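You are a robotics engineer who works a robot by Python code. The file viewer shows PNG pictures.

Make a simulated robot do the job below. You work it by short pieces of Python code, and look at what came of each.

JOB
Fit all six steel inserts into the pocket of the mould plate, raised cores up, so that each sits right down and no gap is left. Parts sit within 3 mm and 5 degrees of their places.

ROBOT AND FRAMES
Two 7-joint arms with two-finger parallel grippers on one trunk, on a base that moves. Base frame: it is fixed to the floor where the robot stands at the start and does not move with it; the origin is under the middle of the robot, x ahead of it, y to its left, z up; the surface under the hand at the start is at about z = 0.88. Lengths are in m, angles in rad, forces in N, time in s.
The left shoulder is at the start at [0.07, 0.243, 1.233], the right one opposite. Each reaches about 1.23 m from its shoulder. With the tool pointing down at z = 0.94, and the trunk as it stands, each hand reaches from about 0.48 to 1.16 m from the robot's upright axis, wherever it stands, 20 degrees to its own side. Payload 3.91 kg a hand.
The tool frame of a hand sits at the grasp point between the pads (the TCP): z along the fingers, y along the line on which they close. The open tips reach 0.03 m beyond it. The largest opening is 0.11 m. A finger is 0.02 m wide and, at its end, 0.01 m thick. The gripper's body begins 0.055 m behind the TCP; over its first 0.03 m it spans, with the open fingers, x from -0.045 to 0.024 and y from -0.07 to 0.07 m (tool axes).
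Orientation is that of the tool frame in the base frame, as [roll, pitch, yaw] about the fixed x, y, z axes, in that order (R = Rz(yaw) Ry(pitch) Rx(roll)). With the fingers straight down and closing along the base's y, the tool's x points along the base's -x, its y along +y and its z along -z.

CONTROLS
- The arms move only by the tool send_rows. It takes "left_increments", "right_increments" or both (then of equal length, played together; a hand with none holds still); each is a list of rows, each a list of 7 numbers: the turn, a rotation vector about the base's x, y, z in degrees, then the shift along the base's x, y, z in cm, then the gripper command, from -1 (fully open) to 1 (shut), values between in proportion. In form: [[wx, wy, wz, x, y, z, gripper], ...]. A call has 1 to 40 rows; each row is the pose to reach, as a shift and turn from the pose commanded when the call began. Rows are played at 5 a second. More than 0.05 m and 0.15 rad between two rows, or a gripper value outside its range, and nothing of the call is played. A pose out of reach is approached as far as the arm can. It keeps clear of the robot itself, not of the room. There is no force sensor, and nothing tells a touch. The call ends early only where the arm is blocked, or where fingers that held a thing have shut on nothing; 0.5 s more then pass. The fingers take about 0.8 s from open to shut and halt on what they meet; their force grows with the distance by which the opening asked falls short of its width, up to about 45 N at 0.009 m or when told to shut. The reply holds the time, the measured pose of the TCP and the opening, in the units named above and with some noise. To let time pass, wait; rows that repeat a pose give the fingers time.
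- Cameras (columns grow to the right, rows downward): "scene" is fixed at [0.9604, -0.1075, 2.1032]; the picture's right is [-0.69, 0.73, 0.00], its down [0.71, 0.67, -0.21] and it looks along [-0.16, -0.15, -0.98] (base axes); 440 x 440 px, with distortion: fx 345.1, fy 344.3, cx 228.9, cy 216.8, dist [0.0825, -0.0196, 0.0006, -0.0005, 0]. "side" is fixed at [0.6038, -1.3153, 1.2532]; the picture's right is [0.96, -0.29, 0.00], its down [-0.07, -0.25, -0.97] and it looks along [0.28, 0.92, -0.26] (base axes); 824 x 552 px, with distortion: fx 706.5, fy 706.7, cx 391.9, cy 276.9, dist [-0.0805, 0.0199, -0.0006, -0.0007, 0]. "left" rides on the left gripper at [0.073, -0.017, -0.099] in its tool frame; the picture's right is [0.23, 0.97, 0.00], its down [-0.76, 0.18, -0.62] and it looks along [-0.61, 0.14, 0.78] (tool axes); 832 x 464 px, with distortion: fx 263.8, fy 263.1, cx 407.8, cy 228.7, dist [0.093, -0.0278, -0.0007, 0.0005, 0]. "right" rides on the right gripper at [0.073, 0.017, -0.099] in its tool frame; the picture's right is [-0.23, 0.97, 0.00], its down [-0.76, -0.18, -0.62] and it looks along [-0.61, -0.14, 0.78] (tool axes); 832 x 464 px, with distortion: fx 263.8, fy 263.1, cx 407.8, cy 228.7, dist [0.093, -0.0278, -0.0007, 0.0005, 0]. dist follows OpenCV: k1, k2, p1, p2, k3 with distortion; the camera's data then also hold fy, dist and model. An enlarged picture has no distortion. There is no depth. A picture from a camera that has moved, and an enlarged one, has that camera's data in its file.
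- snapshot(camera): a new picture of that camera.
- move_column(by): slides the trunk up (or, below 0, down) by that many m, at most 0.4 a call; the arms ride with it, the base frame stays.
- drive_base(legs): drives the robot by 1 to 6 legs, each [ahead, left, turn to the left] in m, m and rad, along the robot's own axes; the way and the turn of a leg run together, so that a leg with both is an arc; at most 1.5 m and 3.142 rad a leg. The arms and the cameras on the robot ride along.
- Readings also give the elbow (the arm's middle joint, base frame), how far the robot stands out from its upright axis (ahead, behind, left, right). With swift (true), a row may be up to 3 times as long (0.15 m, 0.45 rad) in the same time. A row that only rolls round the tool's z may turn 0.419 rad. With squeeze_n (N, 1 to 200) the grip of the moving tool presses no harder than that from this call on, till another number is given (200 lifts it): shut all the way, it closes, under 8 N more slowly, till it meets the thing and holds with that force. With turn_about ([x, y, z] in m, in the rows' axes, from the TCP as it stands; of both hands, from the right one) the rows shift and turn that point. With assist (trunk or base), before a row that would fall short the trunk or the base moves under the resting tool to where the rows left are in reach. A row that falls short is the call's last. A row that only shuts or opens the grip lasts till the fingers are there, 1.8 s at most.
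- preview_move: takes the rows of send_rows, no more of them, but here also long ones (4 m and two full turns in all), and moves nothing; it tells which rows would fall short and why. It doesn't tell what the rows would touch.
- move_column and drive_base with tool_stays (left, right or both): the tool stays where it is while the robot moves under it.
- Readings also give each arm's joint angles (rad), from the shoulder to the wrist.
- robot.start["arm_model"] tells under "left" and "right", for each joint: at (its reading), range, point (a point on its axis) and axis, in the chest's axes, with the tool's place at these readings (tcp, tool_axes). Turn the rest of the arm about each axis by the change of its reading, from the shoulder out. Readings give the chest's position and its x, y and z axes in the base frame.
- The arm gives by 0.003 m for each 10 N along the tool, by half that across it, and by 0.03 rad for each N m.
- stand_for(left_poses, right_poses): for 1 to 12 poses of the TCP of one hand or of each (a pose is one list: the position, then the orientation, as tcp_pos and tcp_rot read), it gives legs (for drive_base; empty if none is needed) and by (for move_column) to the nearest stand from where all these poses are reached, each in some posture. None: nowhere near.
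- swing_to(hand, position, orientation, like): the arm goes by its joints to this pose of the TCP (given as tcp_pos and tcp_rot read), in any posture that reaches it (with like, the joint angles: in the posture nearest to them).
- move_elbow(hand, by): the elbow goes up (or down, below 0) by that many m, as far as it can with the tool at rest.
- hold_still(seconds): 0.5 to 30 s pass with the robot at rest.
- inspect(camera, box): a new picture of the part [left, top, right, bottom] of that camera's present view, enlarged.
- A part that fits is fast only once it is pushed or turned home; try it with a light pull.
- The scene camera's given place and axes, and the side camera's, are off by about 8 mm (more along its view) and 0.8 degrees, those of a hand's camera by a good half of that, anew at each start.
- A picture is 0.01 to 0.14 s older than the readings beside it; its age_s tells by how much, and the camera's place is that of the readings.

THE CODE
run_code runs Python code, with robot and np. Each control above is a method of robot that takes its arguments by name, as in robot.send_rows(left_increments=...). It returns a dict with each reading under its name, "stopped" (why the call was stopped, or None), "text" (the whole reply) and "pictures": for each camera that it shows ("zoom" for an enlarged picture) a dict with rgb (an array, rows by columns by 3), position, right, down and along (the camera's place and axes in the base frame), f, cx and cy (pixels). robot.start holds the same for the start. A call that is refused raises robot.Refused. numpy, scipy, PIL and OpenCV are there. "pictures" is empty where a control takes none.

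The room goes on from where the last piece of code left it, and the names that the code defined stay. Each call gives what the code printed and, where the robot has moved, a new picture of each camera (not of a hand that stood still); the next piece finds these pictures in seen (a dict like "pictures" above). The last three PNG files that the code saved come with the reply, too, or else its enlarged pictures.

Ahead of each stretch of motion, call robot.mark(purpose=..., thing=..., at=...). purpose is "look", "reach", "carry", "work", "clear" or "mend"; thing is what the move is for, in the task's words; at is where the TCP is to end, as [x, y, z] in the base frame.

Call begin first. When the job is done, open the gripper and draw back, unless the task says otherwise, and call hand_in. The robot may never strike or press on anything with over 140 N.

Request:
begin()

```text
The code runs in /workdir/runs/start0.
clock: 0.0
left_tcp_pos: [0.6291, 0.1234, 1.1421]
left_tcp_rot: [3.14, -0.003, 3.141]
left_opening: 0.1098
left_joint angles: [1.522, 0.77, -1.292, 2.128, -1.477, 1.796, -1.777]
left_elbow: [0.4848, 0.5965, 1.224]
right_tcp_pos: [0.6053, -0.4738, 1.1552]
right_tcp_rot: [-3.141, -0.003, -3.14]
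right_opening: 0.1101
right_joint angles: [0.897, 1.255, -0.531, 2.098, -1.555, 2.002, -2.402]
right_elbow: [0.2338, -0.7508, 1.1417]
trunk travel left (down, up): [-0.678, 0.262]
robot x, y, heading: [0.0033, 0.001, 0.004]
stands out: [0.682, 0.27, 0.679, 0.849]
chest position: [0.0093, -0.0023, 1.232]
chest axes: [[1.0, 0.0, -0.0081], [0.0, 1.0, 0.002], [0.0081, -0.002, 1.0]]
at 0 s; pictures: scene, right, left, side
```

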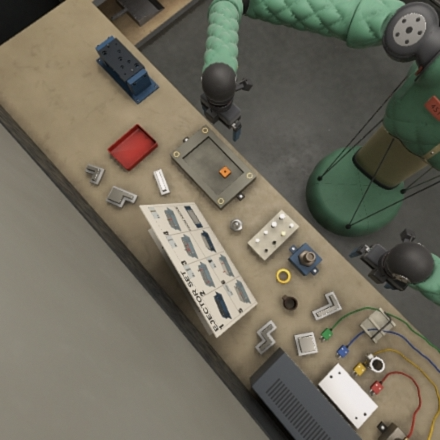

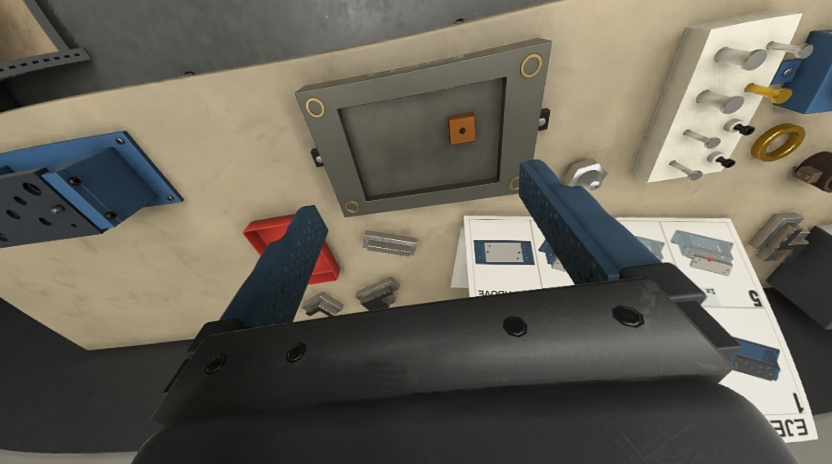

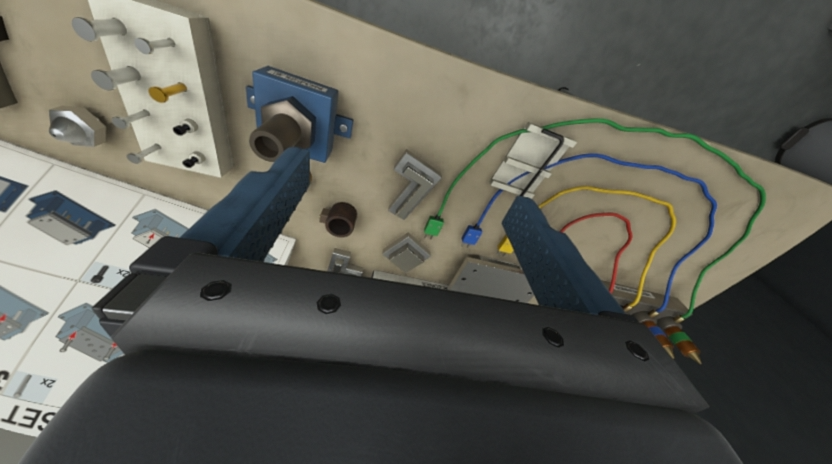

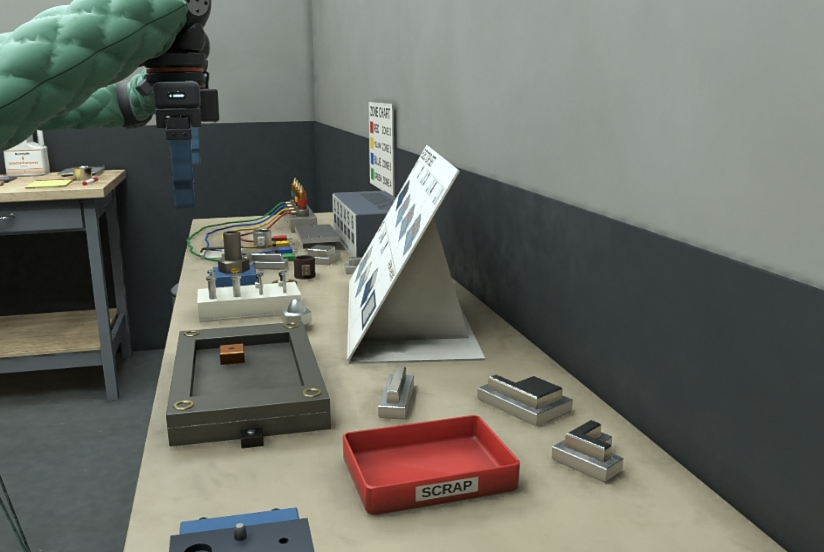

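```python
from PIL import Image
import json
def save(p,name):
    Image.fromarray(np.asarray(p['rgb']).astype(np.uint8)).save(name)
def info(p):
    return {k:(v if k!='rgb' else np.asarray(v).shape) for k,v in p.items()}
print(robot.start.keys())
for k,p in robot.start['pictures'].items(): print(k,info(p))
print(robot.start['arm_model'])
Z={}
def zoom(cam,box,name):
    r=robot.inspect(camera=cam,box=box)
    p=r['pictures']['zoom']; Z[name]=p; save(p,name+'.png'); return p
print(info(zoom('scene',[165,118,265,218],'s_plate')))
print(info(zoom('scene',[75,135,180,240],'s_r')))
print(info(zoom('scene',[245,275,350,380],'s_l')))
```

```text
dict_keys(['stopped', 'text', 'clock', 'left_tcp_pos', 'left_tcp_rot', 'left_opening', 'left_joint angles', 'left_elbow', 'right_tcp_pos', 'right_tcp_rot', 'right_opening', 'right_joint angles', 'right_elbow', 'trunk travel left (down, up)', 'robot x, y, heading', 'stands out', 'chest position', 'chest axes', 'pictures', 'arm_model'])
scene {'position': array([ 0.9604, -0.1075,  2.1032]), 'right': array([-0.6856,  0.7279,  0.    ]), 'down': array([ 0.7111,  0.6697, -0.2141]), 'along': array([-0.1558, -0.1468, -0.9768]), 'f': 345.1, 'cx': 228.9, 'cy': 216.8, 'fy': 344.3, 'dist': array([ 0.0825, -0.0196,  0.0006, -0.0005,  0.    ]), 'model': 'radial', 'age_s': 0.086, 'rgb': (440, 440, 3)}
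right {'position': array([ 0.533 , -0.457 ,  1.2547]), 'right': array([2.269e-01, 9.739e-01, 3.000e-04]), 'down': array([ 0.7621, -0.1777,  0.6226]), 'along': array([ 0.6064, -0.1411, -0.7825]), 'f': 263.8, 'cx': 407.8, 'cy': 228.7, 'fy': 263.1, 'dist': array([ 0.093 , -0.0278, -0.0007,  0.0005,  0.    ]), 'model': 'radial', 'age_s': 0.102, 'rgb': (464, 832, 3)}
left {'position': array([0.5549, 0.1063, 1.2428]), 'right': array([-0.229 ,  0.9734,  0.0011]), 'down': array([0.761 , 0.1783, 0.6237]), 'along': array([ 0.6069,  0.1438, -0.7816]), 'f': 263.8, 'cx': 407.8, 'cy': 228.7, 'fy': 263.1, 'dist': array([ 0.093 , -0.0278, -0.0007,  0.0005,  0.    ]), 'model': 'radial', 'age_s': 0.086, 'rgb': (464, 832, 3)}
side {'position': array([ 0.6038, -1.3153,  1.2532]), 'right': array([ 0.9569, -0.2906,  0.    ]), 'down': array([-0.0746, -0.2457, -0.9665]), 'along': array([ 0.2808,  0.9248, -0.2568]), 'f': 706.5, 'cx': 391.9, 'cy': 276.9, 'fy': 706.7, 'dist': array([-0.0805,  0.0199, -0.0006, -0.0007,  0.    ]), 'model': 'radial', 'age_s': 0.09, 'rgb': (552, 824, 3)}
{'left': {'at': [1.52193, 0.76952, -1.29085, 2.12791, -1.4762, 1.79559, -1.77744], 'range': [[-1.15192, 2.96706], [-0.40143, 2.56563], [-2.56563, 2.56563], [0.03491, 2.51327], [-2.86234, 2.86234], [-2.00713, 2.00713], [-3.00197, 3.00197]], 'point': [[0.06, 0.1583, 0.0009], [0.06, 0.2449, 0.0008], [0.1764, 0.3578, -0.0042], [0.4733, 0.5956, -0.0065], [0.5407, 0.4517, 0.0339], [0.6077, 0.1281, 0.1115], [0.6085, 0.1279, 0.0565]], 'axis': [[0.0, -1.0, 0.002], [0.0407, 0.002, 0.9992], [-0.7176, -0.6958, 0.0306], [0.153, -0.2003, -0.9677], [-0.1973, 0.9533, -0.2286], [0.9785, 0.206, 0.0145], [-0.0154, 0.0028, 0.9999]], 'slides': [False, False, False, False, False, False, False], 'tcp': [0.6106, 0.1276, -0.0784], 'tool_axes':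 [[-0.9999, -0.0007, -0.0154], [-0.0007, 1.0, -0.0028], [0.0154, -0.0028, -0.9999]]}, 'right': {'at': [0.89658, 1.25507, -0.52988, 2.09789, -1.55422, 2.00119, -2.4014], 'range': [[-1.15192, 2.96706], [-0.40143, 2.56563], [-2.56563, 2.56563], [0.03491, 2.51327], [-2.86234, 2.86234], [-2.00713, 2.00713], [-3.00197, 3.00197]], 'point': [[0.06, -0.1534, 0.0015], [0.06, -0.2401, 0.0017], [0.0996, -0.3944, -0.0291], [0.2258, -0.7485, -0.0869], [0.3568, -0.6779, -0.018], [0.5823, -0.4692, 0.1263], [0.5832, -0.4694, 0.0713]], 'axis': [[0.0, -1.0, 0.002], [-0.618, -0.0015, -0.7862], [0.2441, -0.951, -0.19], [-0.3325, -0.2661, 0.9048], [0.6645, 0.6147, 0.425], [-0.6746, 0.738, -0.0125], [0.0148, -0.0034, -0.9999]], 'slides': [False, False, False, False, False, False, False], 'tcp': [0.5852, -0.4699, -0.0637], 'tool_axes': [[-0.9999, -0.0004, -0.0148], [-0.0003, 1.0, -0.0034], [0.0148, -0.0034, -0.9999]]}}
{'position': array([ 0.9604, -0.1075,  2.1032]), 'right': array([-0.6856,  0.7279,  0.    ]), 'down': array([ 0.7111,  0.6697, -0.2141]), 'along': array([-0.1558, -0.1468, -0.9768]), 'f': 1522.5, 'cx': 280.9, 'cy': 434.4, 'age_s': 0.086, 'rgb': (440, 440, 3)}
{'position': array([ 0.9604, -0.1075,  2.1032]), 'right': array([-0.6856,  0.7279,  0.    ]), 'down': array([ 0.7111,  0.6697, -0.2141]), 'along': array([-0.1558, -0.1468, -0.9768]), 'f': 1449.8, 'cx': 640.1, 'cy': 342.3, 'age_s': 0.086, 'rgb': (440, 440, 3)}
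{'position': array([ 0.9604, -0.1075,  2.1032]), 'right': array([-0.6856,  0.7279,  0.    ]), 'down': array([ 0.7111,  0.6697, -0.2141]), 'along': array([-0.1558, -0.1468, -0.9768]), 'f': 1462.3, 'cx': -67.4, 'cy': -242.7, 'age_s': 0.086, 'rgb': (440, 440, 3)}
at 0 s; pictures: s_plate.png, s_r.png, s_l.png
```

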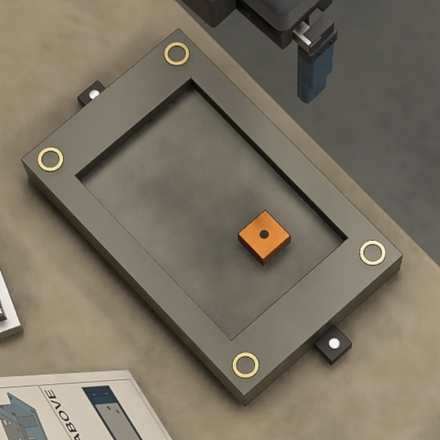

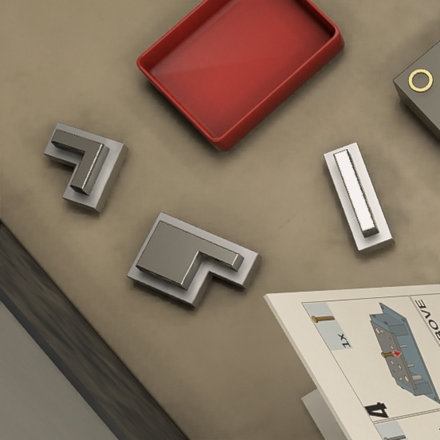

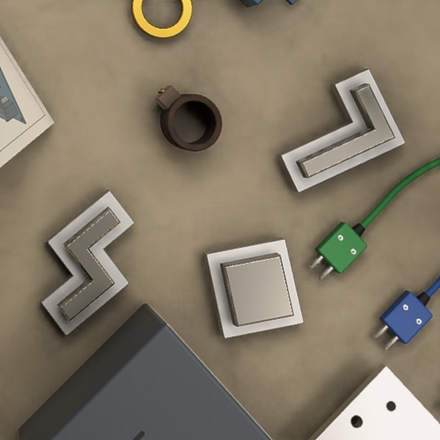

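```python
zoom('side',[150,300,350,460],'d_plate')
zoom('side',[360,345,640,495],'d_r')
zoom('side',[230,220,390,300],'d_l')
for n in ['d_plate','d_r','d_l']: print(info(Z[n]))
```

```text
{'position': array([ 0.6038, -1.3153,  1.2532]), 'right': array([ 0.9569, -0.2906,  0.    ]), 'down': array([-0.0746, -0.2457, -0.9665]), 'along': array([ 0.2808,  0.9248, -0.2568]), 'f': 2385.8, 'cx': 896.9, 'cy': -78.1, 'age_s': 0.09, 'rgb': (549, 824, 3)}
{'position': array([ 0.6038, -1.3153,  1.2532]), 'right': array([ 0.9569, -0.2906,  0.    ]), 'down': array([-0.0746, -0.2457, -0.9665]), 'along': array([ 0.2808,  0.9248, -0.2568]), 'f': 2043.7, 'cx': 92.8, 'cy': -145.3, 'age_s': 0.09, 'rgb': (549, 824, 3)}
{'position': array([ 0.6038, -1.3153,  1.2532]), 'right': array([ 0.9569, -0.2906,  0.    ]), 'down': array([-0.0746, -0.2457, -0.9665]), 'along': array([ 0.2808,  0.9248, -0.2568]), 'f': 3623.4, 'cx': 833.8, 'cy': 361.6, 'age_s': 0.09, 'rgb': (549, 824, 3)}
at 0 s; pictures: d_plate.png, d_r.png, d_l.png
```

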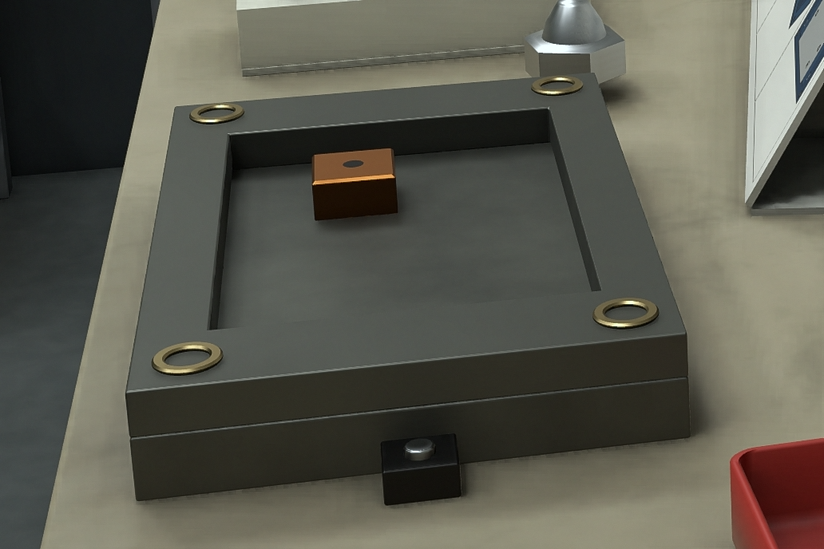

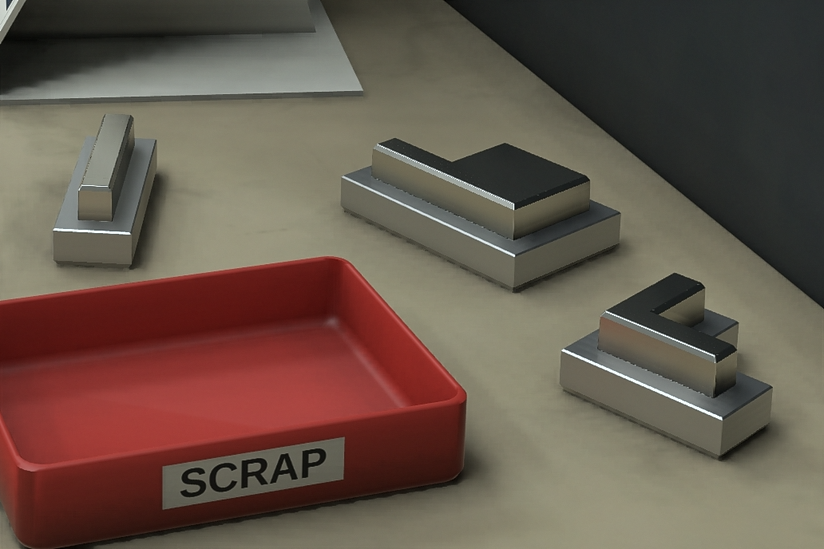

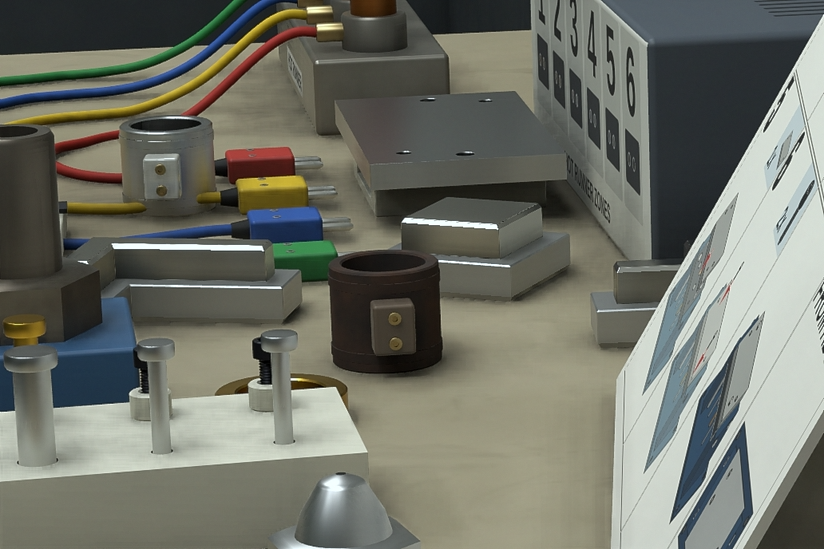

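```python
zoom('right',[280,25,570,225],'r_plate')
zoom('right',[290,215,450,325],'r_r')
zoom('left',[300,140,480,285],'l_l')
for n in ['r_plate','r_r','l_l']: print(info(Z[n]))
```

```text
{'position': array([ 0.533 , -0.457 ,  1.2547]), 'right': array([2.269e-01, 9.739e-01, 3.000e-04]), 'down': array([ 0.7621, -0.1777,  0.6226]), 'along': array([ 0.6064, -0.1411, -0.7825]), 'f': 633.3, 'cx': 377.5, 'cy': 469.3, 'age_s': 0.102, 'rgb': (461, 832, 3)}
{'position': array([ 0.533 , -0.457 ,  1.2547]), 'right': array([2.269e-01, 9.739e-01, 3.000e-04]), 'down': array([ 0.7621, -0.1777,  0.6226]), 'along': array([ 0.6064, -0.1411, -0.7825]), 'f': 1114.4, 'cx': 571.7, 'cy': 57.8, 'age_s': 0.102, 'rgb': (461, 832, 3)}
{'position': array([0.5549, 0.1063, 1.2428]), 'right': array([-0.229 ,  0.9734,  0.0011]), 'down': array([0.761 , 0.1783, 0.6237]), 'along': array([ 0.6069,  0.1438, -0.7816]), 'f': 842.8, 'cx': 471.2, 'cy': 281.0, 'age_s': 0.086, 'rgb': (461, 832, 3)}
at 0 s; pictures: r_plate.png, r_r.png, l_l.png
```

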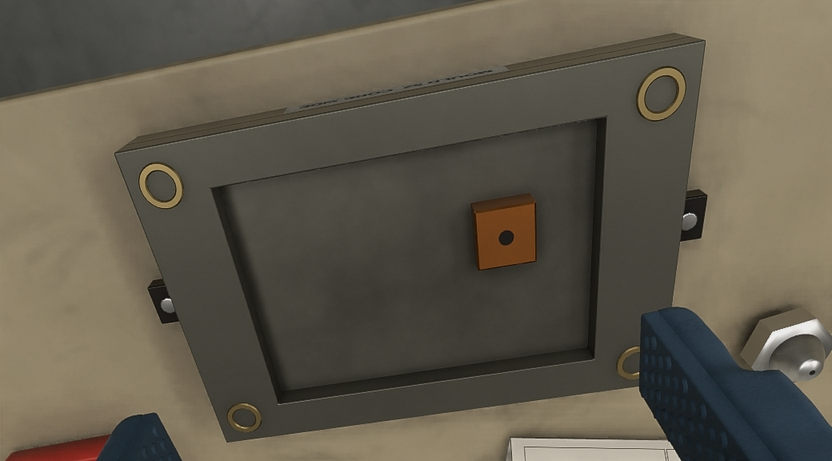

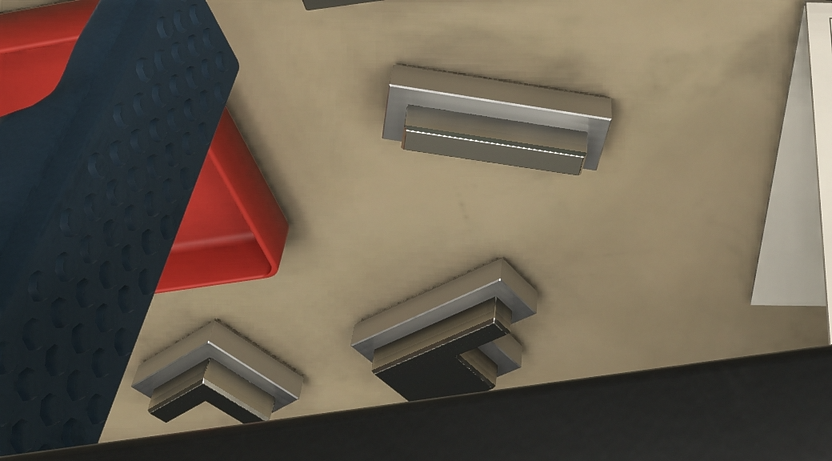

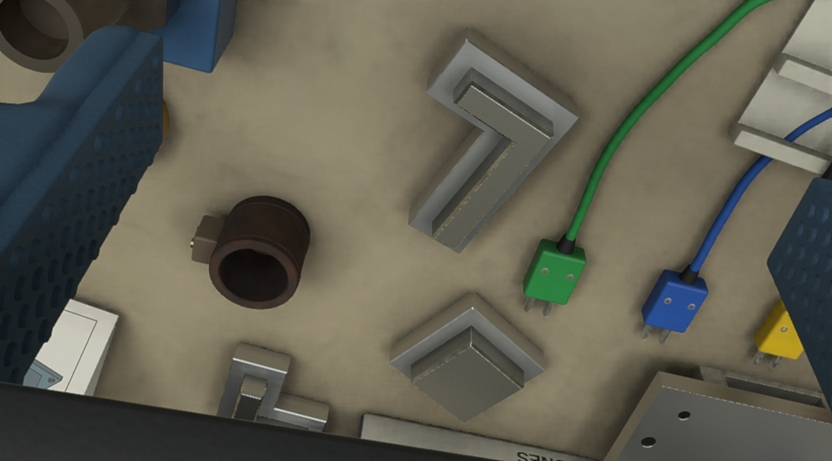

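```python
import cv2
from scipy.spatial.transform import Rotation as Rot
from scipy.optimize import least_squares
np.set_printoptions(precision=4,suppress=True,linewidth=160)
def camR(p):
    R=np.array([p['right'],p['down'],p['along']],float).T
    u,s,vt=np.linalg.svd(R); return u@vt
def ray(p,uv):
    uv=np.array(uv,float)
    if 'dist' in p:
        K=np.array([[p['f'],0,p['cx']],[0,p['fy'],p['cy']],[0,0,1]])
        n=cv2.undistortPoints(uv.reshape(1,1,2),K,np.array(p['dist'])).ravel()
    else: n=(uv-[p['cx'],p['cy']])/p['f']
    d=camR(p)@np.array([n[0],n[1],1]); return np.array(p['position'],float),d/np.linalg.norm(d)
def onz(p,uv,z):
    o,d=ray(p,uv); return o+d*(z-o[2])/d[2]
def tri(obs):
    A=np.zeros((3,3));b=np.zeros(3);rs=[]
    for p,uv in obs:
        o,d=ray(p,uv);M=np.eye(3)-np.outer(d,d);A+=M;b+=M@o;rs.append((o,M))
    x=np.linalg.solve(A,b); return x,[round(1000*np.linalg.norm(M@(x-o)),1) for o,M in rs]
# pocket top corners: near-right(-x,-y), near-left(-x,+y), far-left, far-right
pk={'s_plate':[(192,78),(349,238),(232,340),(75,176)],'d_plate':[(207,330),(228,134),(549,108),(601,290)],'r_plate':[(211,187),(607,116),(594,358),(276,404)]}
for i in range(4): print(tri([(Z[k],v[i]) for k,v in pk.items()]))
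rg={'s_plate':[(176.5,54),(372.5,252.5),(245,365),(50,159)],'d_plate':[(187,357),(217,112.5),(556.5,85),(625.5,312)],'r_plate':[(161,185.5),(661.5,94),None,(244.5,417)]}
for i in range(4): print('ring',tri([(Z[k],v[i]) for k,v in rg.items() if v[i]]))
print('boss',tri([(Z['s_plate'],(264,234)),(Z['d_plate'],(353,163.5)),(Z['r_plate'],(506,237.5))]))
zoom('scene',[80,158,112,190],'s_V');zoom('scene',[103,180,139,216],'s_P');zoom('scene',[144,165,180,201],'s_I')
```

```text
(array([ 0.5982, -0.5534,  0.9199]), [np.float64(4.0), np.float64(1.4), np.float64(3.8)])
(array([ 0.6113, -0.3608,  0.9187]), [np.float64(3.3), np.float64(2.7), np.float64(3.6)])
(array([ 0.7403, -0.3699,  0.92  ]), [np.float64(2.9), np.float64(2.3), np.float64(3.2)])
(array([ 0.7274, -0.5627,  0.921 ]), [np.float64(4.2), np.float64(1.3), np.float64(4.1)])
ring (array([ 0.5918, -0.577 ,  0.9218]), [np.float64(3.8), np.float64(1.4), np.float64(3.4)])
ring (array([ 0.6077, -0.3374,  0.9205]), [np.float64(2.9), np.float64(2.7), np.float64(3.0)])
ring (array([ 0.7482, -0.3446,  0.9227]), [np.float64(2.1), np.float64(2.1)])
ring (array([ 0.7314, -0.5862,  0.9226]), [np.float64(2.9), np.float64(1.1), np.float64(2.8)])
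boss (array([ 0.6569, -0.4134,  0.9204]), [np.float64(3.3), np.float64(2.3), np.float64(3.3)])
at 0 s; pictures: s_V.png, s_P.png, s_I.png
```

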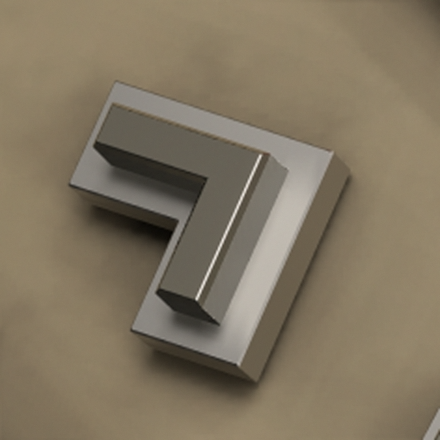

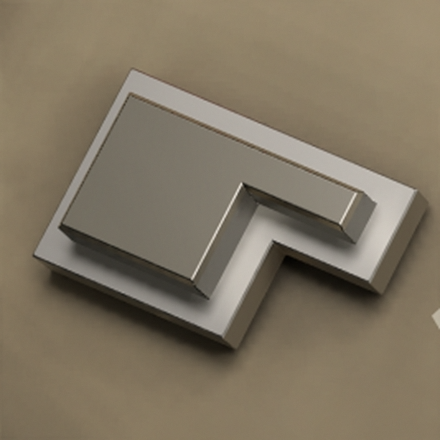

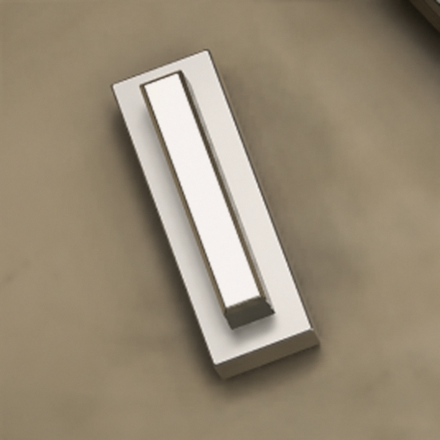

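```python
zoom('scene',[248,318,286,356],'s_S');zoom('scene',[289,327,323,361],'s_O');zoom('scene',[308,288,346,326],'s_L')
```

```text
at 0 s; pictures: s_S.png, s_O.png, s_L.png
```

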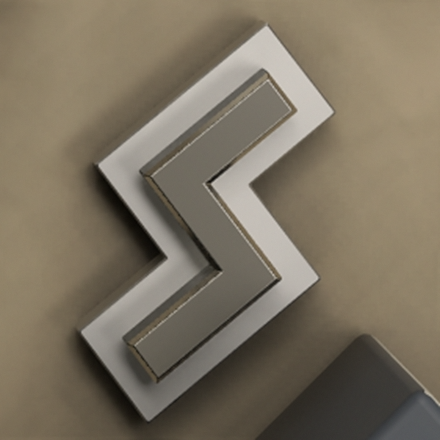

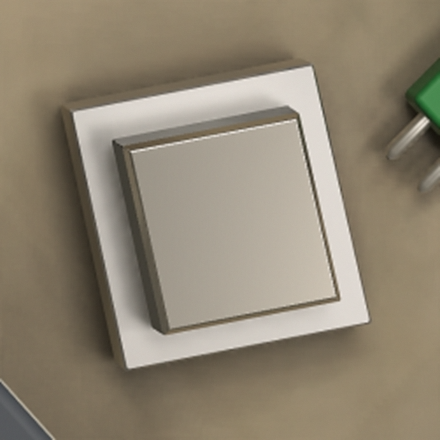

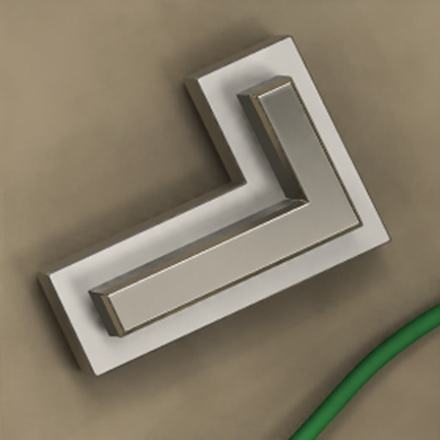

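```python
zoom('side',[350,360,446,424],'d_I');zoom('side',[470,362,580,435],'d_P');zoom('side',[535,415,640,485],'d_V')
```

```text
at 0 s; pictures: d_I.png, d_P.png, d_V.png
```

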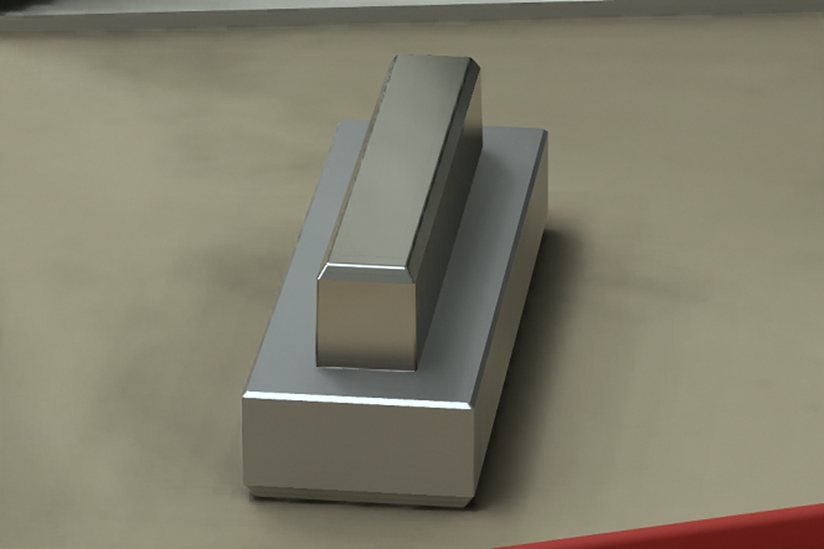

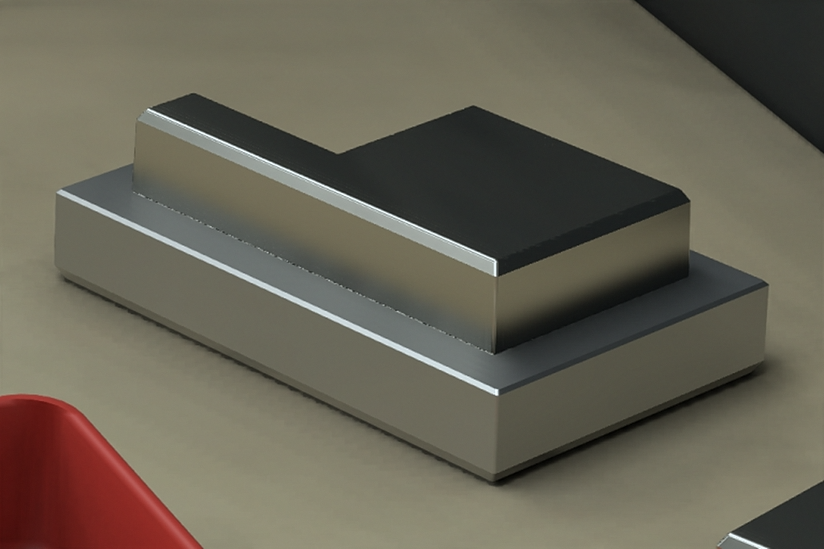

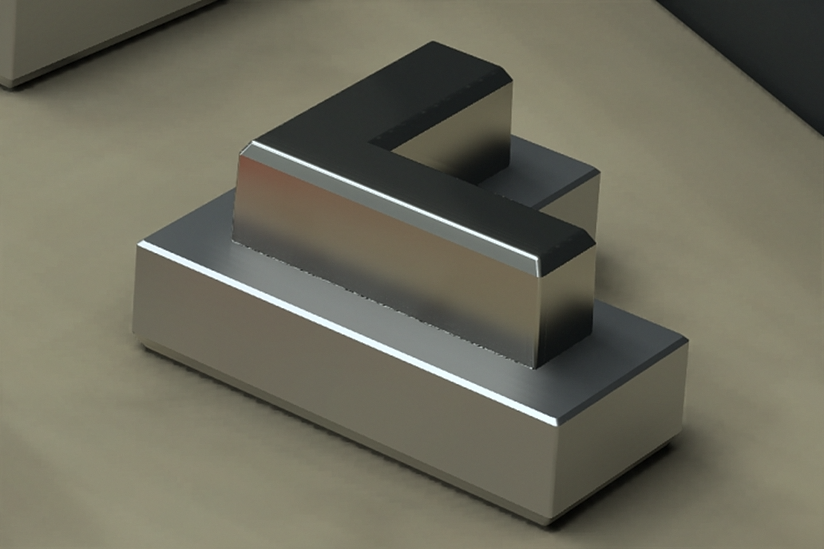

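```python
CELLS={'V':[(0,0),(1,0),(0,1)],'P':[(0,0),(1,0),(2,0),(1,1),(2,1)],'I':[(0,0),(1,0),(2,0)],'S':[(0,0),(1,0),(1,1),(2,1)],'O':[(0,0),(1,0),(0,1),(1,1)],'L':[(0,0),(1,0),(0,1),(0,2)],
 'K':[(i,j) for i in range(4) for j in range(6)]}
def rotc(c,k):
    x,y=c
    for _ in range(k): x,y=-y-1,x
    return x,y
free=set(CELLS['K'])-{(1,4)}
sols=[]
def solve(free,left,cur):
    if not left: sols.append(cur); return
    t=min(free)
    for n in left:
        seen_=set()
        for k in range(4):
            cs=[rotc(c,k) for c in CELLS[n]]; m=min(cs); d=(t[0]-m[0],t[1]-m[1])
            s=frozenset((x+d[0],y+d[1]) for x,y in cs)
            if s in seen_: continue
            seen_.add(s)
            if s<=free: solve(free-s,[q for q in left if q!=n],cur+[(n,k,d,s)])
solve(free,list('VPISOL'),[])
print(len(sols))
for s in sols:
    g={c:n for n,k,d,cs in s for c in cs}
    print([(n,k,d) for n,k,d,cs in s])
    for i in range(3,-1,-1): print(' '.join(g.get((i,j),'#') for j in range(5,-1,-1)))
```

```text
1
[('L', 3, (0, 2)), ('O', 0, (0, 2)), ('V', 3, (0, 6)), ('I', 0, (1, 0)), ('S', 1, (4, 1)), ('P', 1, (4, 3))]
P P P S S I
P P S S L I
V # O O L I
V V O O L L
at 0 s; pictures: none, as the robot has not moved
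```

```python
def inward(n,v):
    cs=set(CELLS[n]); x,y=v; s=np.zeros(2)
    for dx in(-1,0):
        for dy in(-1,0):
            if (x+dx,y+dy) in cs: s+=[2*dx+1,2*dy+1]
    return np.sign(s)
def Rz(a): return Rot.from_euler('z',a).as_matrix()
G0=dict(c=.032,g=.0005,hb=.016,hc=.031,ins=.009,zt=.88,zp=.92,kg=.0005,dp=.016,rim=.034,rx=.005,ry=.024)
def local(n,v,lev,G):
    # lev: b = top of base side wall, bt= base top face corner, c = top of core side wall, ct= core top face, cb = core foot, b0= foot of base side wall
    if n=='K':
        if lev=='boss': return np.array([1.5*G['c'],4.5*G['c'],0])
        w=inward(n,v)
        ins,z={'t':(-G['kg'],0),'f':(-G['kg'],-G['dp']),'o':(-G['rim'],0),'o0':(-G['rim'],G['zt']-G['zp']),'r':(-np.array([G['rx'],G['ry']]),0.0008)}[lev]
    else:
        w=inward(n,v)
        ins,z={'b':(G['g'],G['hb']-.0008),'bt':(G['g']+.0008,G['hb']),'bm':(G['g']+.0004,G['hb']-.0004),'b0':(G['g'],.002),'cb':(G['ins'],G['hb']),'c':(G['ins'],G['hc']-.0015),'ct':(G['ins']+.0015,G['hc'])}[lev]
    xy=np.array(v)*G['c']+w*ins
    return np.array([xy[0],xy[1],z])
OBS=[]
def add(im,n,lev,d):
    for v,uv in d.items(): OBS.append((im,n,v,lev,np.array(uv,float)))
KC=[(0,0),(0,6),(4,6),(4,0)]
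for k,v in pk.items(): add(k,'K','t',dict(zip(KC,v)))
for k,v in rg.items(): add(k,'K','r',{a:b for a,b in zip(KC,v) if b})
add('s_plate','K','o',{(0,0):(178,28),(0,6):(402,256),(4,6):(244,393),(4,0):(22,159)})
add('d_plate','K','o',{(0,0):(125,393),(0,6):(175,106),(4,6):(595,73),(4,0):(687,334)})
add('d_plate','K','o0',{(0,0):(136,501),(4,0):(690,436)})
add('d_plate','K','f',{(0,6):(232,170),(4,6):(550,142)})
add('r_plate','K','o',{(0,0):(114,153),(0,6):(705,40),(4,0):(226,442)})
add('s_V','V','bm',{(0,0):(334,151),(2,0):(116,81),(2,1):(68,185),(1,1):(178,220),(1,2):(131,331),(0,2):(239,366)})
add('s_P','P','bm',{(0,0):(417,189),(3,0):(132,68),(3,2):(33,257),(1,2):(223,337),(1,1):(273,240),(0,1):(369,281)})
add('s_I','I','bm',{(0,0):(111,86),(0,1):(208,50),(3,0):(215,365),(3,1):(312,329)})
add('s_S','S','bm',{(0,0):(267,24),(0,1):(335,113),(1,1):(248,183),(1,2):(319,278),(3,2):(148,421),(3,1):(81,331),(2,1):(167,259),(2,0):(98,165)})
add('s_O','O','bm',{(0,0):(312,65),(2,0):(73,112),(2,2):(127,369),(0,2):(370,322)})
add('s_L','L','bm',{(0,0):(389,240),(2,0):(290,37),(2,1):(196,80),(1,1):(246,182),(1,3):(49,275),(0,3):(97,375)})
add('d_I','I','b',{(0,1):(243,398),(0,0):(474,409),(3,0):(548,132)})
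add('d_I','I','b0',{(0,1):(244,486),(0,0):(474,497)})
add('d_I','I','cb',{(0,1):(316,366),(0,0):(416,370),(3,0):(483,147)})
add('d_I','I','c',{(0,1):(317,280),(0,0):(416,283),(3,0):(481,68)})
add('d_I','I','ct',{(0,1):(327,263),(0,0):(406,266),(3,0):(470,57),(3,1):(397,55)})
add('d_P','P','b',{(0,0):(56,194),(3,0):(498,396),(3,2):(769,286)})
add('d_P','P','b0',{(0,0):(55,268),(3,0):(496,474),(3,2):(765,360)})
add('d_P','P','cb',{(0,0):(134,192),(3,0):(495,353),(3,2):(689,276)})
add('d_P','P','c',{(0,0):(136,121),(3,0):(497,277),(3,2):(691,202)})
add('d_P','P','ct',{(0,0):(147,108),(3,0):(497,259),(3,2):(680,189),(0,1):(193,93),(1,2):(473,105),(1,1):(337,154)})
add('d_V','V','b',{(0,0):(137,245),(2,0):(557,427),(2,1):(689,341),(1,2):(601,174)})
add('d_V','V','b0',{(0,0):(133,333),(2,0):(552,517),(2,1):(683,429)})
add('d_V','V','cb',{(0,0):(233,241),(2,0):(535,369),(2,1):(592,332),(1,2):(510,166)})
add('d_V','V','c',{(0,0):(239,155),(2,0):(539,278),(2,1):(596,243),(1,2):(513,80)})
add('d_V','V','ct',{(0,0):(252,140),(2,0):(538,257),(2,1):(584,229),(0,2):(434,41),(1,1):(369,142)})
add('r_r','I','bm',{(0,1):(389,85),(3,1):(611,120),(3,0):(597,170),(0,0):(383,138)})
add('r_r','I','ct',{(0,1):(406,130),(3,1):(584,157),(3,0):(579,175),(0,0):(404,149)})
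add('r_r','P','bm',{(0,0):(500,279),(0,1):(535,311),(3,0):(352,347),(1,2):(519,369)})
add('r_r','P','ct',{(0,0):(494,320),(3,0):(373,372)})
add('r_r','V','bm',{(0,0):(210,342),(2,0):(132,386),(0,2):(298,398)})
add('r_r','V','ct',{(0,0):(203,385),(2,0):(149,411)})
add('l_l','L','bm',{(0,0):(577,117),(2,0):(467,40),(2,1):(427,91),(1,1):(483,130),(1,3):(409,223),(0,3):(459,253)})
add('l_l','L','ct',{(0,0):(549,138),(2,0):(472,84),(2,1):(457,103)})
add('l_l','O','bm',{(0,0):(472,308),(2,0):(390,361),(0,2):(544,370)})
add('l_l','O','ct',{(0,0):(470,343),(2,0):(414,381),(0,2):(521,385),(2,2):(464,421)})
add('l_l','S','bm',{(0,0):(232,359),(0,1):(287,372),(1,2):(326,421)})
CAMOF={'s':'scene','d':'side','r':'right','l':'left'}
def corr(p,e):
    R=camR(p); return np.array(p['position'])+R@e[:3], R@Rot.from_rotvec(e[3:6]).as_matrix()
def proj(p,e,X):
    o,R=corr(p,e); q=(np.atleast_2d(X)-o)@R
    n=q[:,:2]/q[:,2:]
    if 'dist' in p:
        k1,k2,p1,p2,k3=p['dist']; r2=(n**2).sum(1); x,y=n.T; f=1+k1*r2+k2*r2**2
        n=np.c_[x*f+2*p1*x*y+p2*(r2+2*x*x),y*f+p1*(r2+2*y*y)+2*p2*x*y]
        return n*[p['f'],p['fy']]+[p['cx'],p['cy']]
    return n*p['f']+[p['cx'],p['cy']]
POSE={}
for n in 'KVPISOL':
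    ob=[o for o in OBS if o[1]==n and o[0][0]=='s']
    A=np.array([local(n,o[2],o[3],G0)[:2] for o in ob]);B=np.array([onz(Z[o[0]],o[4],.92 if n=='K' else .896)[:2] for o in ob])
    a=A-A.mean(0);b=B-B.mean(0);th=np.arctan2((a[:,0]*b[:,1]-a[:,1]*b[:,0]).sum(),(a*b).sum())
    t=B.mean(0)-Rz(th)[:2,:2]@A.mean(0);POSE[n]=np.array([t[0],t[1],th]);print(n,t,np.degrees(th))
cams=['scene','side','right','left'];gk=list(G0)
def unpack(x):
    E={c:x[6*i:6*i+6] for i,c in enumerate(cams)};P={n:x[24+3*i:27+3*i] for i,n in enumerate('KVPISOL')};G=dict(zip(gk,x[45:]));return E,P,G
def world(n,v,lev,P,G):
    return Rz(P[n][2])@local(n,v,lev,G)+[P[n][0],P[n][1],G['zp'] if n=='K' else G['zt']]
SIG={'scene':np.array([.005,.005,.008,.008,.008,.008]),'side':np.array([.005,.005,.008,.008,.008,.008]),'right':np.array([.003,.003,.004,.005,.005,.005]),'left':np.array([.003,.003,.004,.005,.005,.005])}
def res(x):
    E,P,G=unpack(x);r=[]
    for im,n,v,lev,uv in OBS: r+=list((proj(Z[im],E[CAMOF[im[0]]],world(n,v,lev,P,G))[0]-uv)/1.2)
    for c in cams: r+=list(E[c]/SIG[c])
    r.append((G['zt']-.88)/.004)
    return np.array(r)
x0=np.r_[np.zeros(24),np.concatenate([POSE[n] for n in 'KVPISOL']),[G0[k] for k in gk]]
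s=least_squares(res,x0,x_scale=1e-3,loss='soft_l1',f_scale=2)
E,P,G=unpack(s.x);r=res(s.x)
print(E);print({n:(p[:2],round(np.degrees(p[2]),2)) for n,p in P.items()});print({k:round(v*1000,2) for k,v in G.items()})
print('rms',r.std())
for i,o in enumerate(OBS):
    if np.abs(r[2*i:2*i+2]).max()>2: print(o,r[2*i:2*i+2])
sd=np.sqrt(np.diag(np.linalg.inv(s.jac.T@s.jac)));print(unpack(sd*1000))
```

```text
K [ 0.6007 -0.5503] -4.100807632056037
V [ 0.9483 -0.7419] -65.33514866783341
P [ 0.9359 -0.5829] -69.90947452940246
I [ 0.8357 -0.6082] 64.96302843230092
S [0.9272 0.0543] -8.905380692176486
O [0.8598 0.1797] -36.34647980407321
L [0.7383 0.2026] -113.08527497737407
{'scene': array([ 0.0059, -0.0053,  0.0011,  0.0021, -0.0047, -0.0096]), 'side': array([ 0.0027,  0.0009, -0.0017, -0.0047, -0.0026,  0.0084]), 'right': array([-0.0002, -0.0048, -0.    , -0.0055, -0.0015, -0.0028]), 'left': array([-0.0011,  0.0068,  0.0029, -0.001 , -0.0017,  0.0014])}
{'K': (array([ 0.5967, -0.5581]), np.float64(-3.63)), 'V': (array([ 0.9472, -0.7462]), np.float64(-64.82)), 'P': (array([ 0.9331, -0.5869]), np.float64(-69.39)), 'I': (array([ 0.8329, -0.6127]), np.float64(65.42)), 'S': (array([0.9178, 0.0503]), np.float64(-8.25)), 'O': (array([0.8492, 0.1748]), np.float64(-35.74)), 'L': (array([0.7277, 0.1967]), np.float64(-112.58))}
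{'c': np.float64(32.02), 'g': np.float64(0.3), 'hb': np.float64(15.83), 'hc': np.float64(30.49), 'ins': np.float64(9.2), 'zt': np.float64(881.34), 'zp': np.float64(919.66), 'kg': np.float64(0.51), 'dp': np.float64(16.0), 'rim': np.float64(26.84), 'rx': np.float64(6.05), 'ry': np.float64(23.5)}
rms 3.393122072823047
('s_plate', 'K', (0, 0), 'o', array([178.,  28.])) [12.8085  6.6264]
('s_plate', 'K', (0, 6), 'o', array([402., 256.])) [ -7.3257 -14.0196]
('s_plate', 'K', (4, 6), 'o', array([244., 393.])) [-12.8867  -7.0811]
('s_plate', 'K', (4, 0), 'o', array([ 22., 159.])) [ 6.428  11.2432]
('d_plate', 'K', (0, 0), 'o', array([125., 393.])) [ -4.8916 -16.9125]
('d_plate', 'K', (0, 6), 'o', array([175., 106.])) [-8.1968  9.3002]
('d_plate', 'K', (4, 6), 'o', array([595.,  73.])) [8.0403 6.5452]
('d_plate', 'K', (4, 0), 'o', array([687., 334.])) [  1.3064 -17.4356]
('d_plate', 'K', (0, 0), 'o0', array([136., 501.])) [ -4.7135 -15.7779]
('d_plate', 'K', (4, 0), 'o0', array([690., 436.])) [  1.7907 -15.1832]
('r_plate', 'K', (0, 0), 'o', array([114., 153.])) [ 19.8176 -11.0309]
('r_plate', 'K', (0, 6), 'o', array([705.,  40.])) [-26.0571  -1.8128]
('r_plate', 'K', (4, 0), 'o', array([226., 442.])) [18.7767  1.3691]
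('s_V', 'V', (0, 0), 'bm', array([334., 151.])) [-2.8012  0.9489]
('d_I', 'I', (0, 0), 'cb', array([416., 370.])) [0.2397 2.1413]
('d_I', 'I', (3, 0), 'c', array([481.,  68.])) [ 0.3462 -3.4564]
('d_P', 'P', (0, 0), 'b0', array([ 55., 268.])) [-0.7253 -2.2155]
('d_P', 'P', (0, 0), 'c', array([136., 121.])) [-0.7598 -2.7508]
('d_P', 'P', (3, 2), 'c', array([691., 202.])) [ 1.0711 -2.43  ]
('d_P', 'P', (3, 0), 'ct', array([497., 259.])) [0.3032 2.0695]
('d_V', 'V', (1, 2), 'b', array([601., 174.])) [ 0.158  -2.1094]
('d_V', 'V', (0, 0), 'c', array([239., 155.])) [-1.1713 -2.8081]
('d_V', 'V', (2, 0), 'c', array([539., 278.])) [ 2.0358 -0.7394]
('d_V', 'V', (2, 1), 'c', array([596., 243.])) [ 2.5706 -1.6438]
('d_V', 'V', (1, 2), 'c', array([513.,  80.])) [ 2.1623 -1.8465]
('r_r', 'P', (1, 2), 'bm', array([519., 369.])) [ 0.9042 -2.4462]
({'scene': array([3.398 , 3.7906, 4.6837, 2.8434, 2.1427, 2.7233]), 'side': array([3.5731, 2.4267, 4.7609, 0.8525, 2.7742, 0.9951]), 'right': array([2.2893, 2.5805, 2.3313, 2.1684, 2.7053, 2.682 ]), 'left': array([2.5663, 3.1657, 2.5809, 3.835 , 3.5874, 3.1905])}, {'K': array([2.6367, 2.4064, 2.9493]), 'V': array([3.1017, 3.0761, 3.2107]), 'P': array([3.0226, 2.6595, 3.147 ]), 'I': array([2.838 , 2.6161, 3.0465]), 'S': array([3.3028, 2.6463, 3.969 ]), 'O': array([3.336 , 2.9311, 4.199 ]), 'L': array([3.2038, 2.9332, 3.7258])}, {'c': np.float64(0.14482640913850592), 'g': np.float64(0.05243192559472074), 'hb': np.float64(0.10987596097441552), 'hc': np.float64(0.15272557576155465), 'ins': np.float64(0.06549950955757479), 'zt': np.float64(2.5362041902433905), 'zp': np.float64(2.467266311385196), 'kg': np.float64(0.18633212027281248), 'dp': np.float64(0.4369238334945677), 'rim': np.float64(0.3385391603517533), 'rx': np.float64(0.20889769198512675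), 'ry': np.float64(0.3690071977173245)})
at 0 s; pictures: none, as the robot has not moved
```

```python
G0=dict(G);G0['rim']=.02;G0['rimy']=.037;G0['chz']=.002;G0['chx']=.0014;G0['bz']=.002
gk=list(G0)
def local(n,v,lev,G):
    if n=='K':
        if lev=='boss': return np.array([1.5*G['c'],4.5*G['c'],0])
        w=inward(n,v); rim=-np.array([G['rim'],G['rimy']])
        ins,z={'t':(-G['kg'],0),'f':(-G['kg'],-G['dp']),'o':(rim,0),'o0':(rim,G['zt']-G['zp']),'r':(-np.array([G['rx'],G['ry']]),0.0008)}[lev]
    else:
        w=inward(n,v)
        ins,z={'b':(G['g'],G['hb']-.0008),'bt':(G['g']+.0008,G['hb']),'bm':(G['g']+.0004,G['hb']-.0004),'b0':(G['g'],G['bz']),'cb':(G['ins'],G['hb']),'c':(G['ins'],G['hc']-G['chz']),'ct':(G['ins']+G['chx'],G['hc'])}[lev]
    xy=np.array(v)*G['c']+w*ins
    return np.array([xy[0],xy[1],z])
x0=np.r_[np.zeros(24),np.concatenate([P[n] for n in 'KVPISOL']),[G0[k] for k in gk]]
s=least_squares(res,x0,x_scale=1e-3,loss='soft_l1',f_scale=2)
E,P,G=unpack(s.x);r=res(s.x)
print(E);print({n:(p[:2],round(np.degrees(p[2]),2)) for n,p in P.items()});print({k:round(float(v)*1000,2) for k,v in G.items()})
print('rms',r.std())
for i,o in enumerate(OBS):
    if np.abs(r[2*i:2*i+2]).max()>2: print(o,r[2*i:2*i+2])
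def cp(p,e):
    o,R=corr(p,e);q=dict(p);q['position']=o;q['right'],q['down'],q['along']=R.T;return q
zoom('scene',[125,195,275,345],'s_sheet');zoom('side',[320,130,520,375],'d_sheet');zoom('scene',[235,310,365,440],'s_box')
```

```text
{'scene': array([ 0.0046, -0.    ,  0.0021,  0.0079, -0.0025, -0.0094]), 'side': array([ 0.0023,  0.0043, -0.0009, -0.0014, -0.0049,  0.0071]), 'right': array([-0.0008, -0.0039, -0.0024,  0.0001, -0.0025, -0.0042]), 'left': array([-0.0012,  0.0053,  0.0019, -0.0007, -0.0025,  0.0026])}
{'K': (array([ 0.5948, -0.5583]), np.float64(-3.51)), 'V': (array([ 0.9444, -0.7465]), np.float64(-64.73)), 'P': (array([ 0.9304, -0.5871]), np.float64(-69.29)), 'I': (array([ 0.8304, -0.6132]), np.float64(65.57)), 'S': (array([0.9156, 0.0494]), np.float64(-8.31)), 'O': (array([0.8472, 0.1738]), np.float64(-35.82)), 'L': (array([0.7259, 0.1959]), np.float64(-112.67))}
{'c': 31.95, 'g': 0.29, 'hb': 15.57, 'hc': 30.36, 'ins': 9.28, 'zt': 881.75, 'zp': 919.18, 'kg': 0.76, 'dp': 15.55, 'rim': 23.84, 'rx': 6.13, 'ry': 24.34, 'rimy': 41.84, 'chz': 2.03, 'chx': 1.29, 'bz': 1.83}
rms 0.7518259862809301
('s_V', 'V', (0, 0), 'bm', array([334., 151.])) [-2.7541  0.8901]
('r_r', 'P', (1, 2), 'bm', array([519., 369.])) [ 1.2031 -2.023 ]
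at 0 s; pictures: s_sheet.png, d_sheet.png, s_box.png
```

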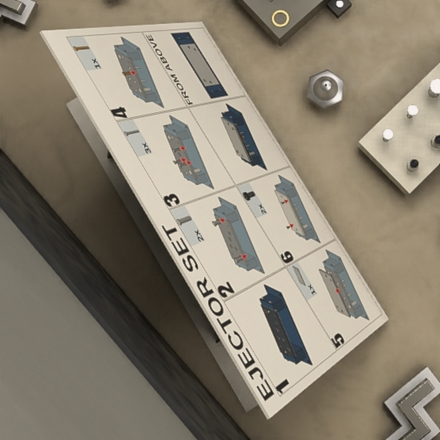

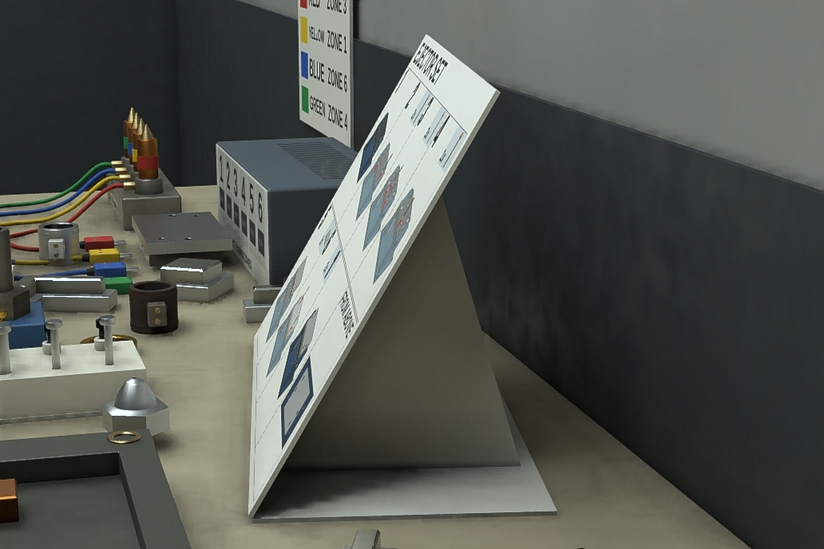

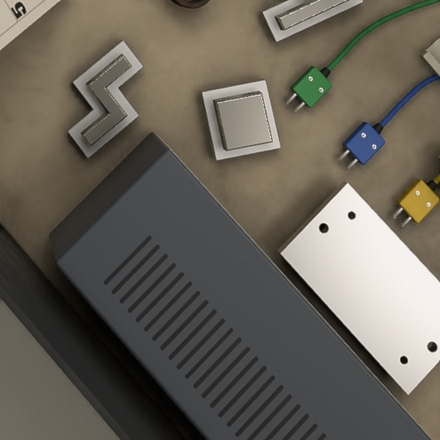

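```python
C=lambda n: cp(Z[n],E[CAMOF[n[0]]])
print('sheet top right',tri([(C('s_sheet'),(41,30)),(C('d_sheet'),(497,91))]))
print('sheet top left',tri([(C('s_sheet'),(269,418)),(C('d_sheet'),(426,35))]))
print('sheet bot right',tri([(C('s_sheet'),(207,22)),(C('d_sheet'),(249,514))]))
print('sheet bot left',tri([(C('s_sheet'),(388,320)),(C('d_sheet'),(254,337))]))
print('box top corner',tri([(C('s_box'),(170,149)),(C('d_l'),(648,42))]))
print('box bot corner',onz(C('s_box'),(152,131),.882),onz(C('s_box'),(50,234),.882))
print('box top', onz(C('s_box'),(57,262),.97),onz(C('s_box'),(425,439),.97))
print('wall',onz(C('d_r'),(446,0),.882),onz(C('d_r'),(824,308),.882),onz(C('s_box'),(0,200),.882))
print('white plate',tri([(C('s_box'),(348,183)),(C('d_l'),(367,163))]))
print('tray',[onz(C('s_r'),u,.905) for u in [(137,62),(215,142),(342,32)]])
for n in 'VPISOL':
    cs=np.array(CELLS[n])+.5
    print(n,[ (Rz(P[n][2])[:2,:2]@(c*.032)+P[n][:2]).round(3).tolist() for c in cs])
zoom('side',[110,0,260,220],'d_hand');zoom('scene',[185,55,275,150],'s_hand');zoom('scene',[340,215,440,315],'s_lhand')
```

```text
sheet top right (array([ 0.9517, -0.4628,  1.1464]), [np.float64(0.4), np.float64(0.4)])
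sheet top left (array([ 1.0536, -0.0537,  1.1464]), [np.float64(1.4), np.float64(1.4)])
sheet bot right (array([ 0.8044, -0.4208,  0.8864]), [np.float64(2.7), np.float64(2.7)])
sheet bot left (array([ 0.9079, -0.0161,  0.8867]), [np.float64(1.1), np.float64(1.1)])
box top corner (array([0.9582, 0.13  , 0.9897]), [np.float64(0.5), np.float64(0.5)])
box bot corner [0.9587 0.129  0.882 ] [1.0951 0.121  0.882 ]
box top [1.0975 0.1248 0.97  ] [0.982  0.4467 0.97  ]
wall [ 1.0931 -0.3568  0.882 ] [ 1.0695 -0.7239  0.882 ] [1.1062 0.0657 0.882 ]
white plate (array([0.8646, 0.2864, 0.9138]), [np.float64(1.1), np.float64(1.1)])
tray [array([ 0.8858, -0.7908,  0.905 ]), array([ 0.8887, -0.6855,  0.905 ]), array([ 0.7404, -0.6807,  0.905 ])]
V [[0.966, -0.754], [0.979, -0.783], [0.995, -0.74]]
P [[0.951, -0.596], [0.962, -0.626], [0.974, -0.656], [0.992, -0.615], [1.004, -0.645]]
I [[0.822, -0.592], [0.836, -0.563], [0.849, -0.534]]
S [[0.934, 0.063], [0.965, 0.058], [0.97, 0.09], [1.002, 0.085]]
O [[0.869, 0.177], [0.895, 0.159], [0.888, 0.203], [0.914, 0.185]]
L [[0.734, 0.175], [0.722, 0.145], [0.764, 0.163], [0.794, 0.15]]
at 0 s; pictures: d_hand.png, s_hand.png, s_lhand.png
```

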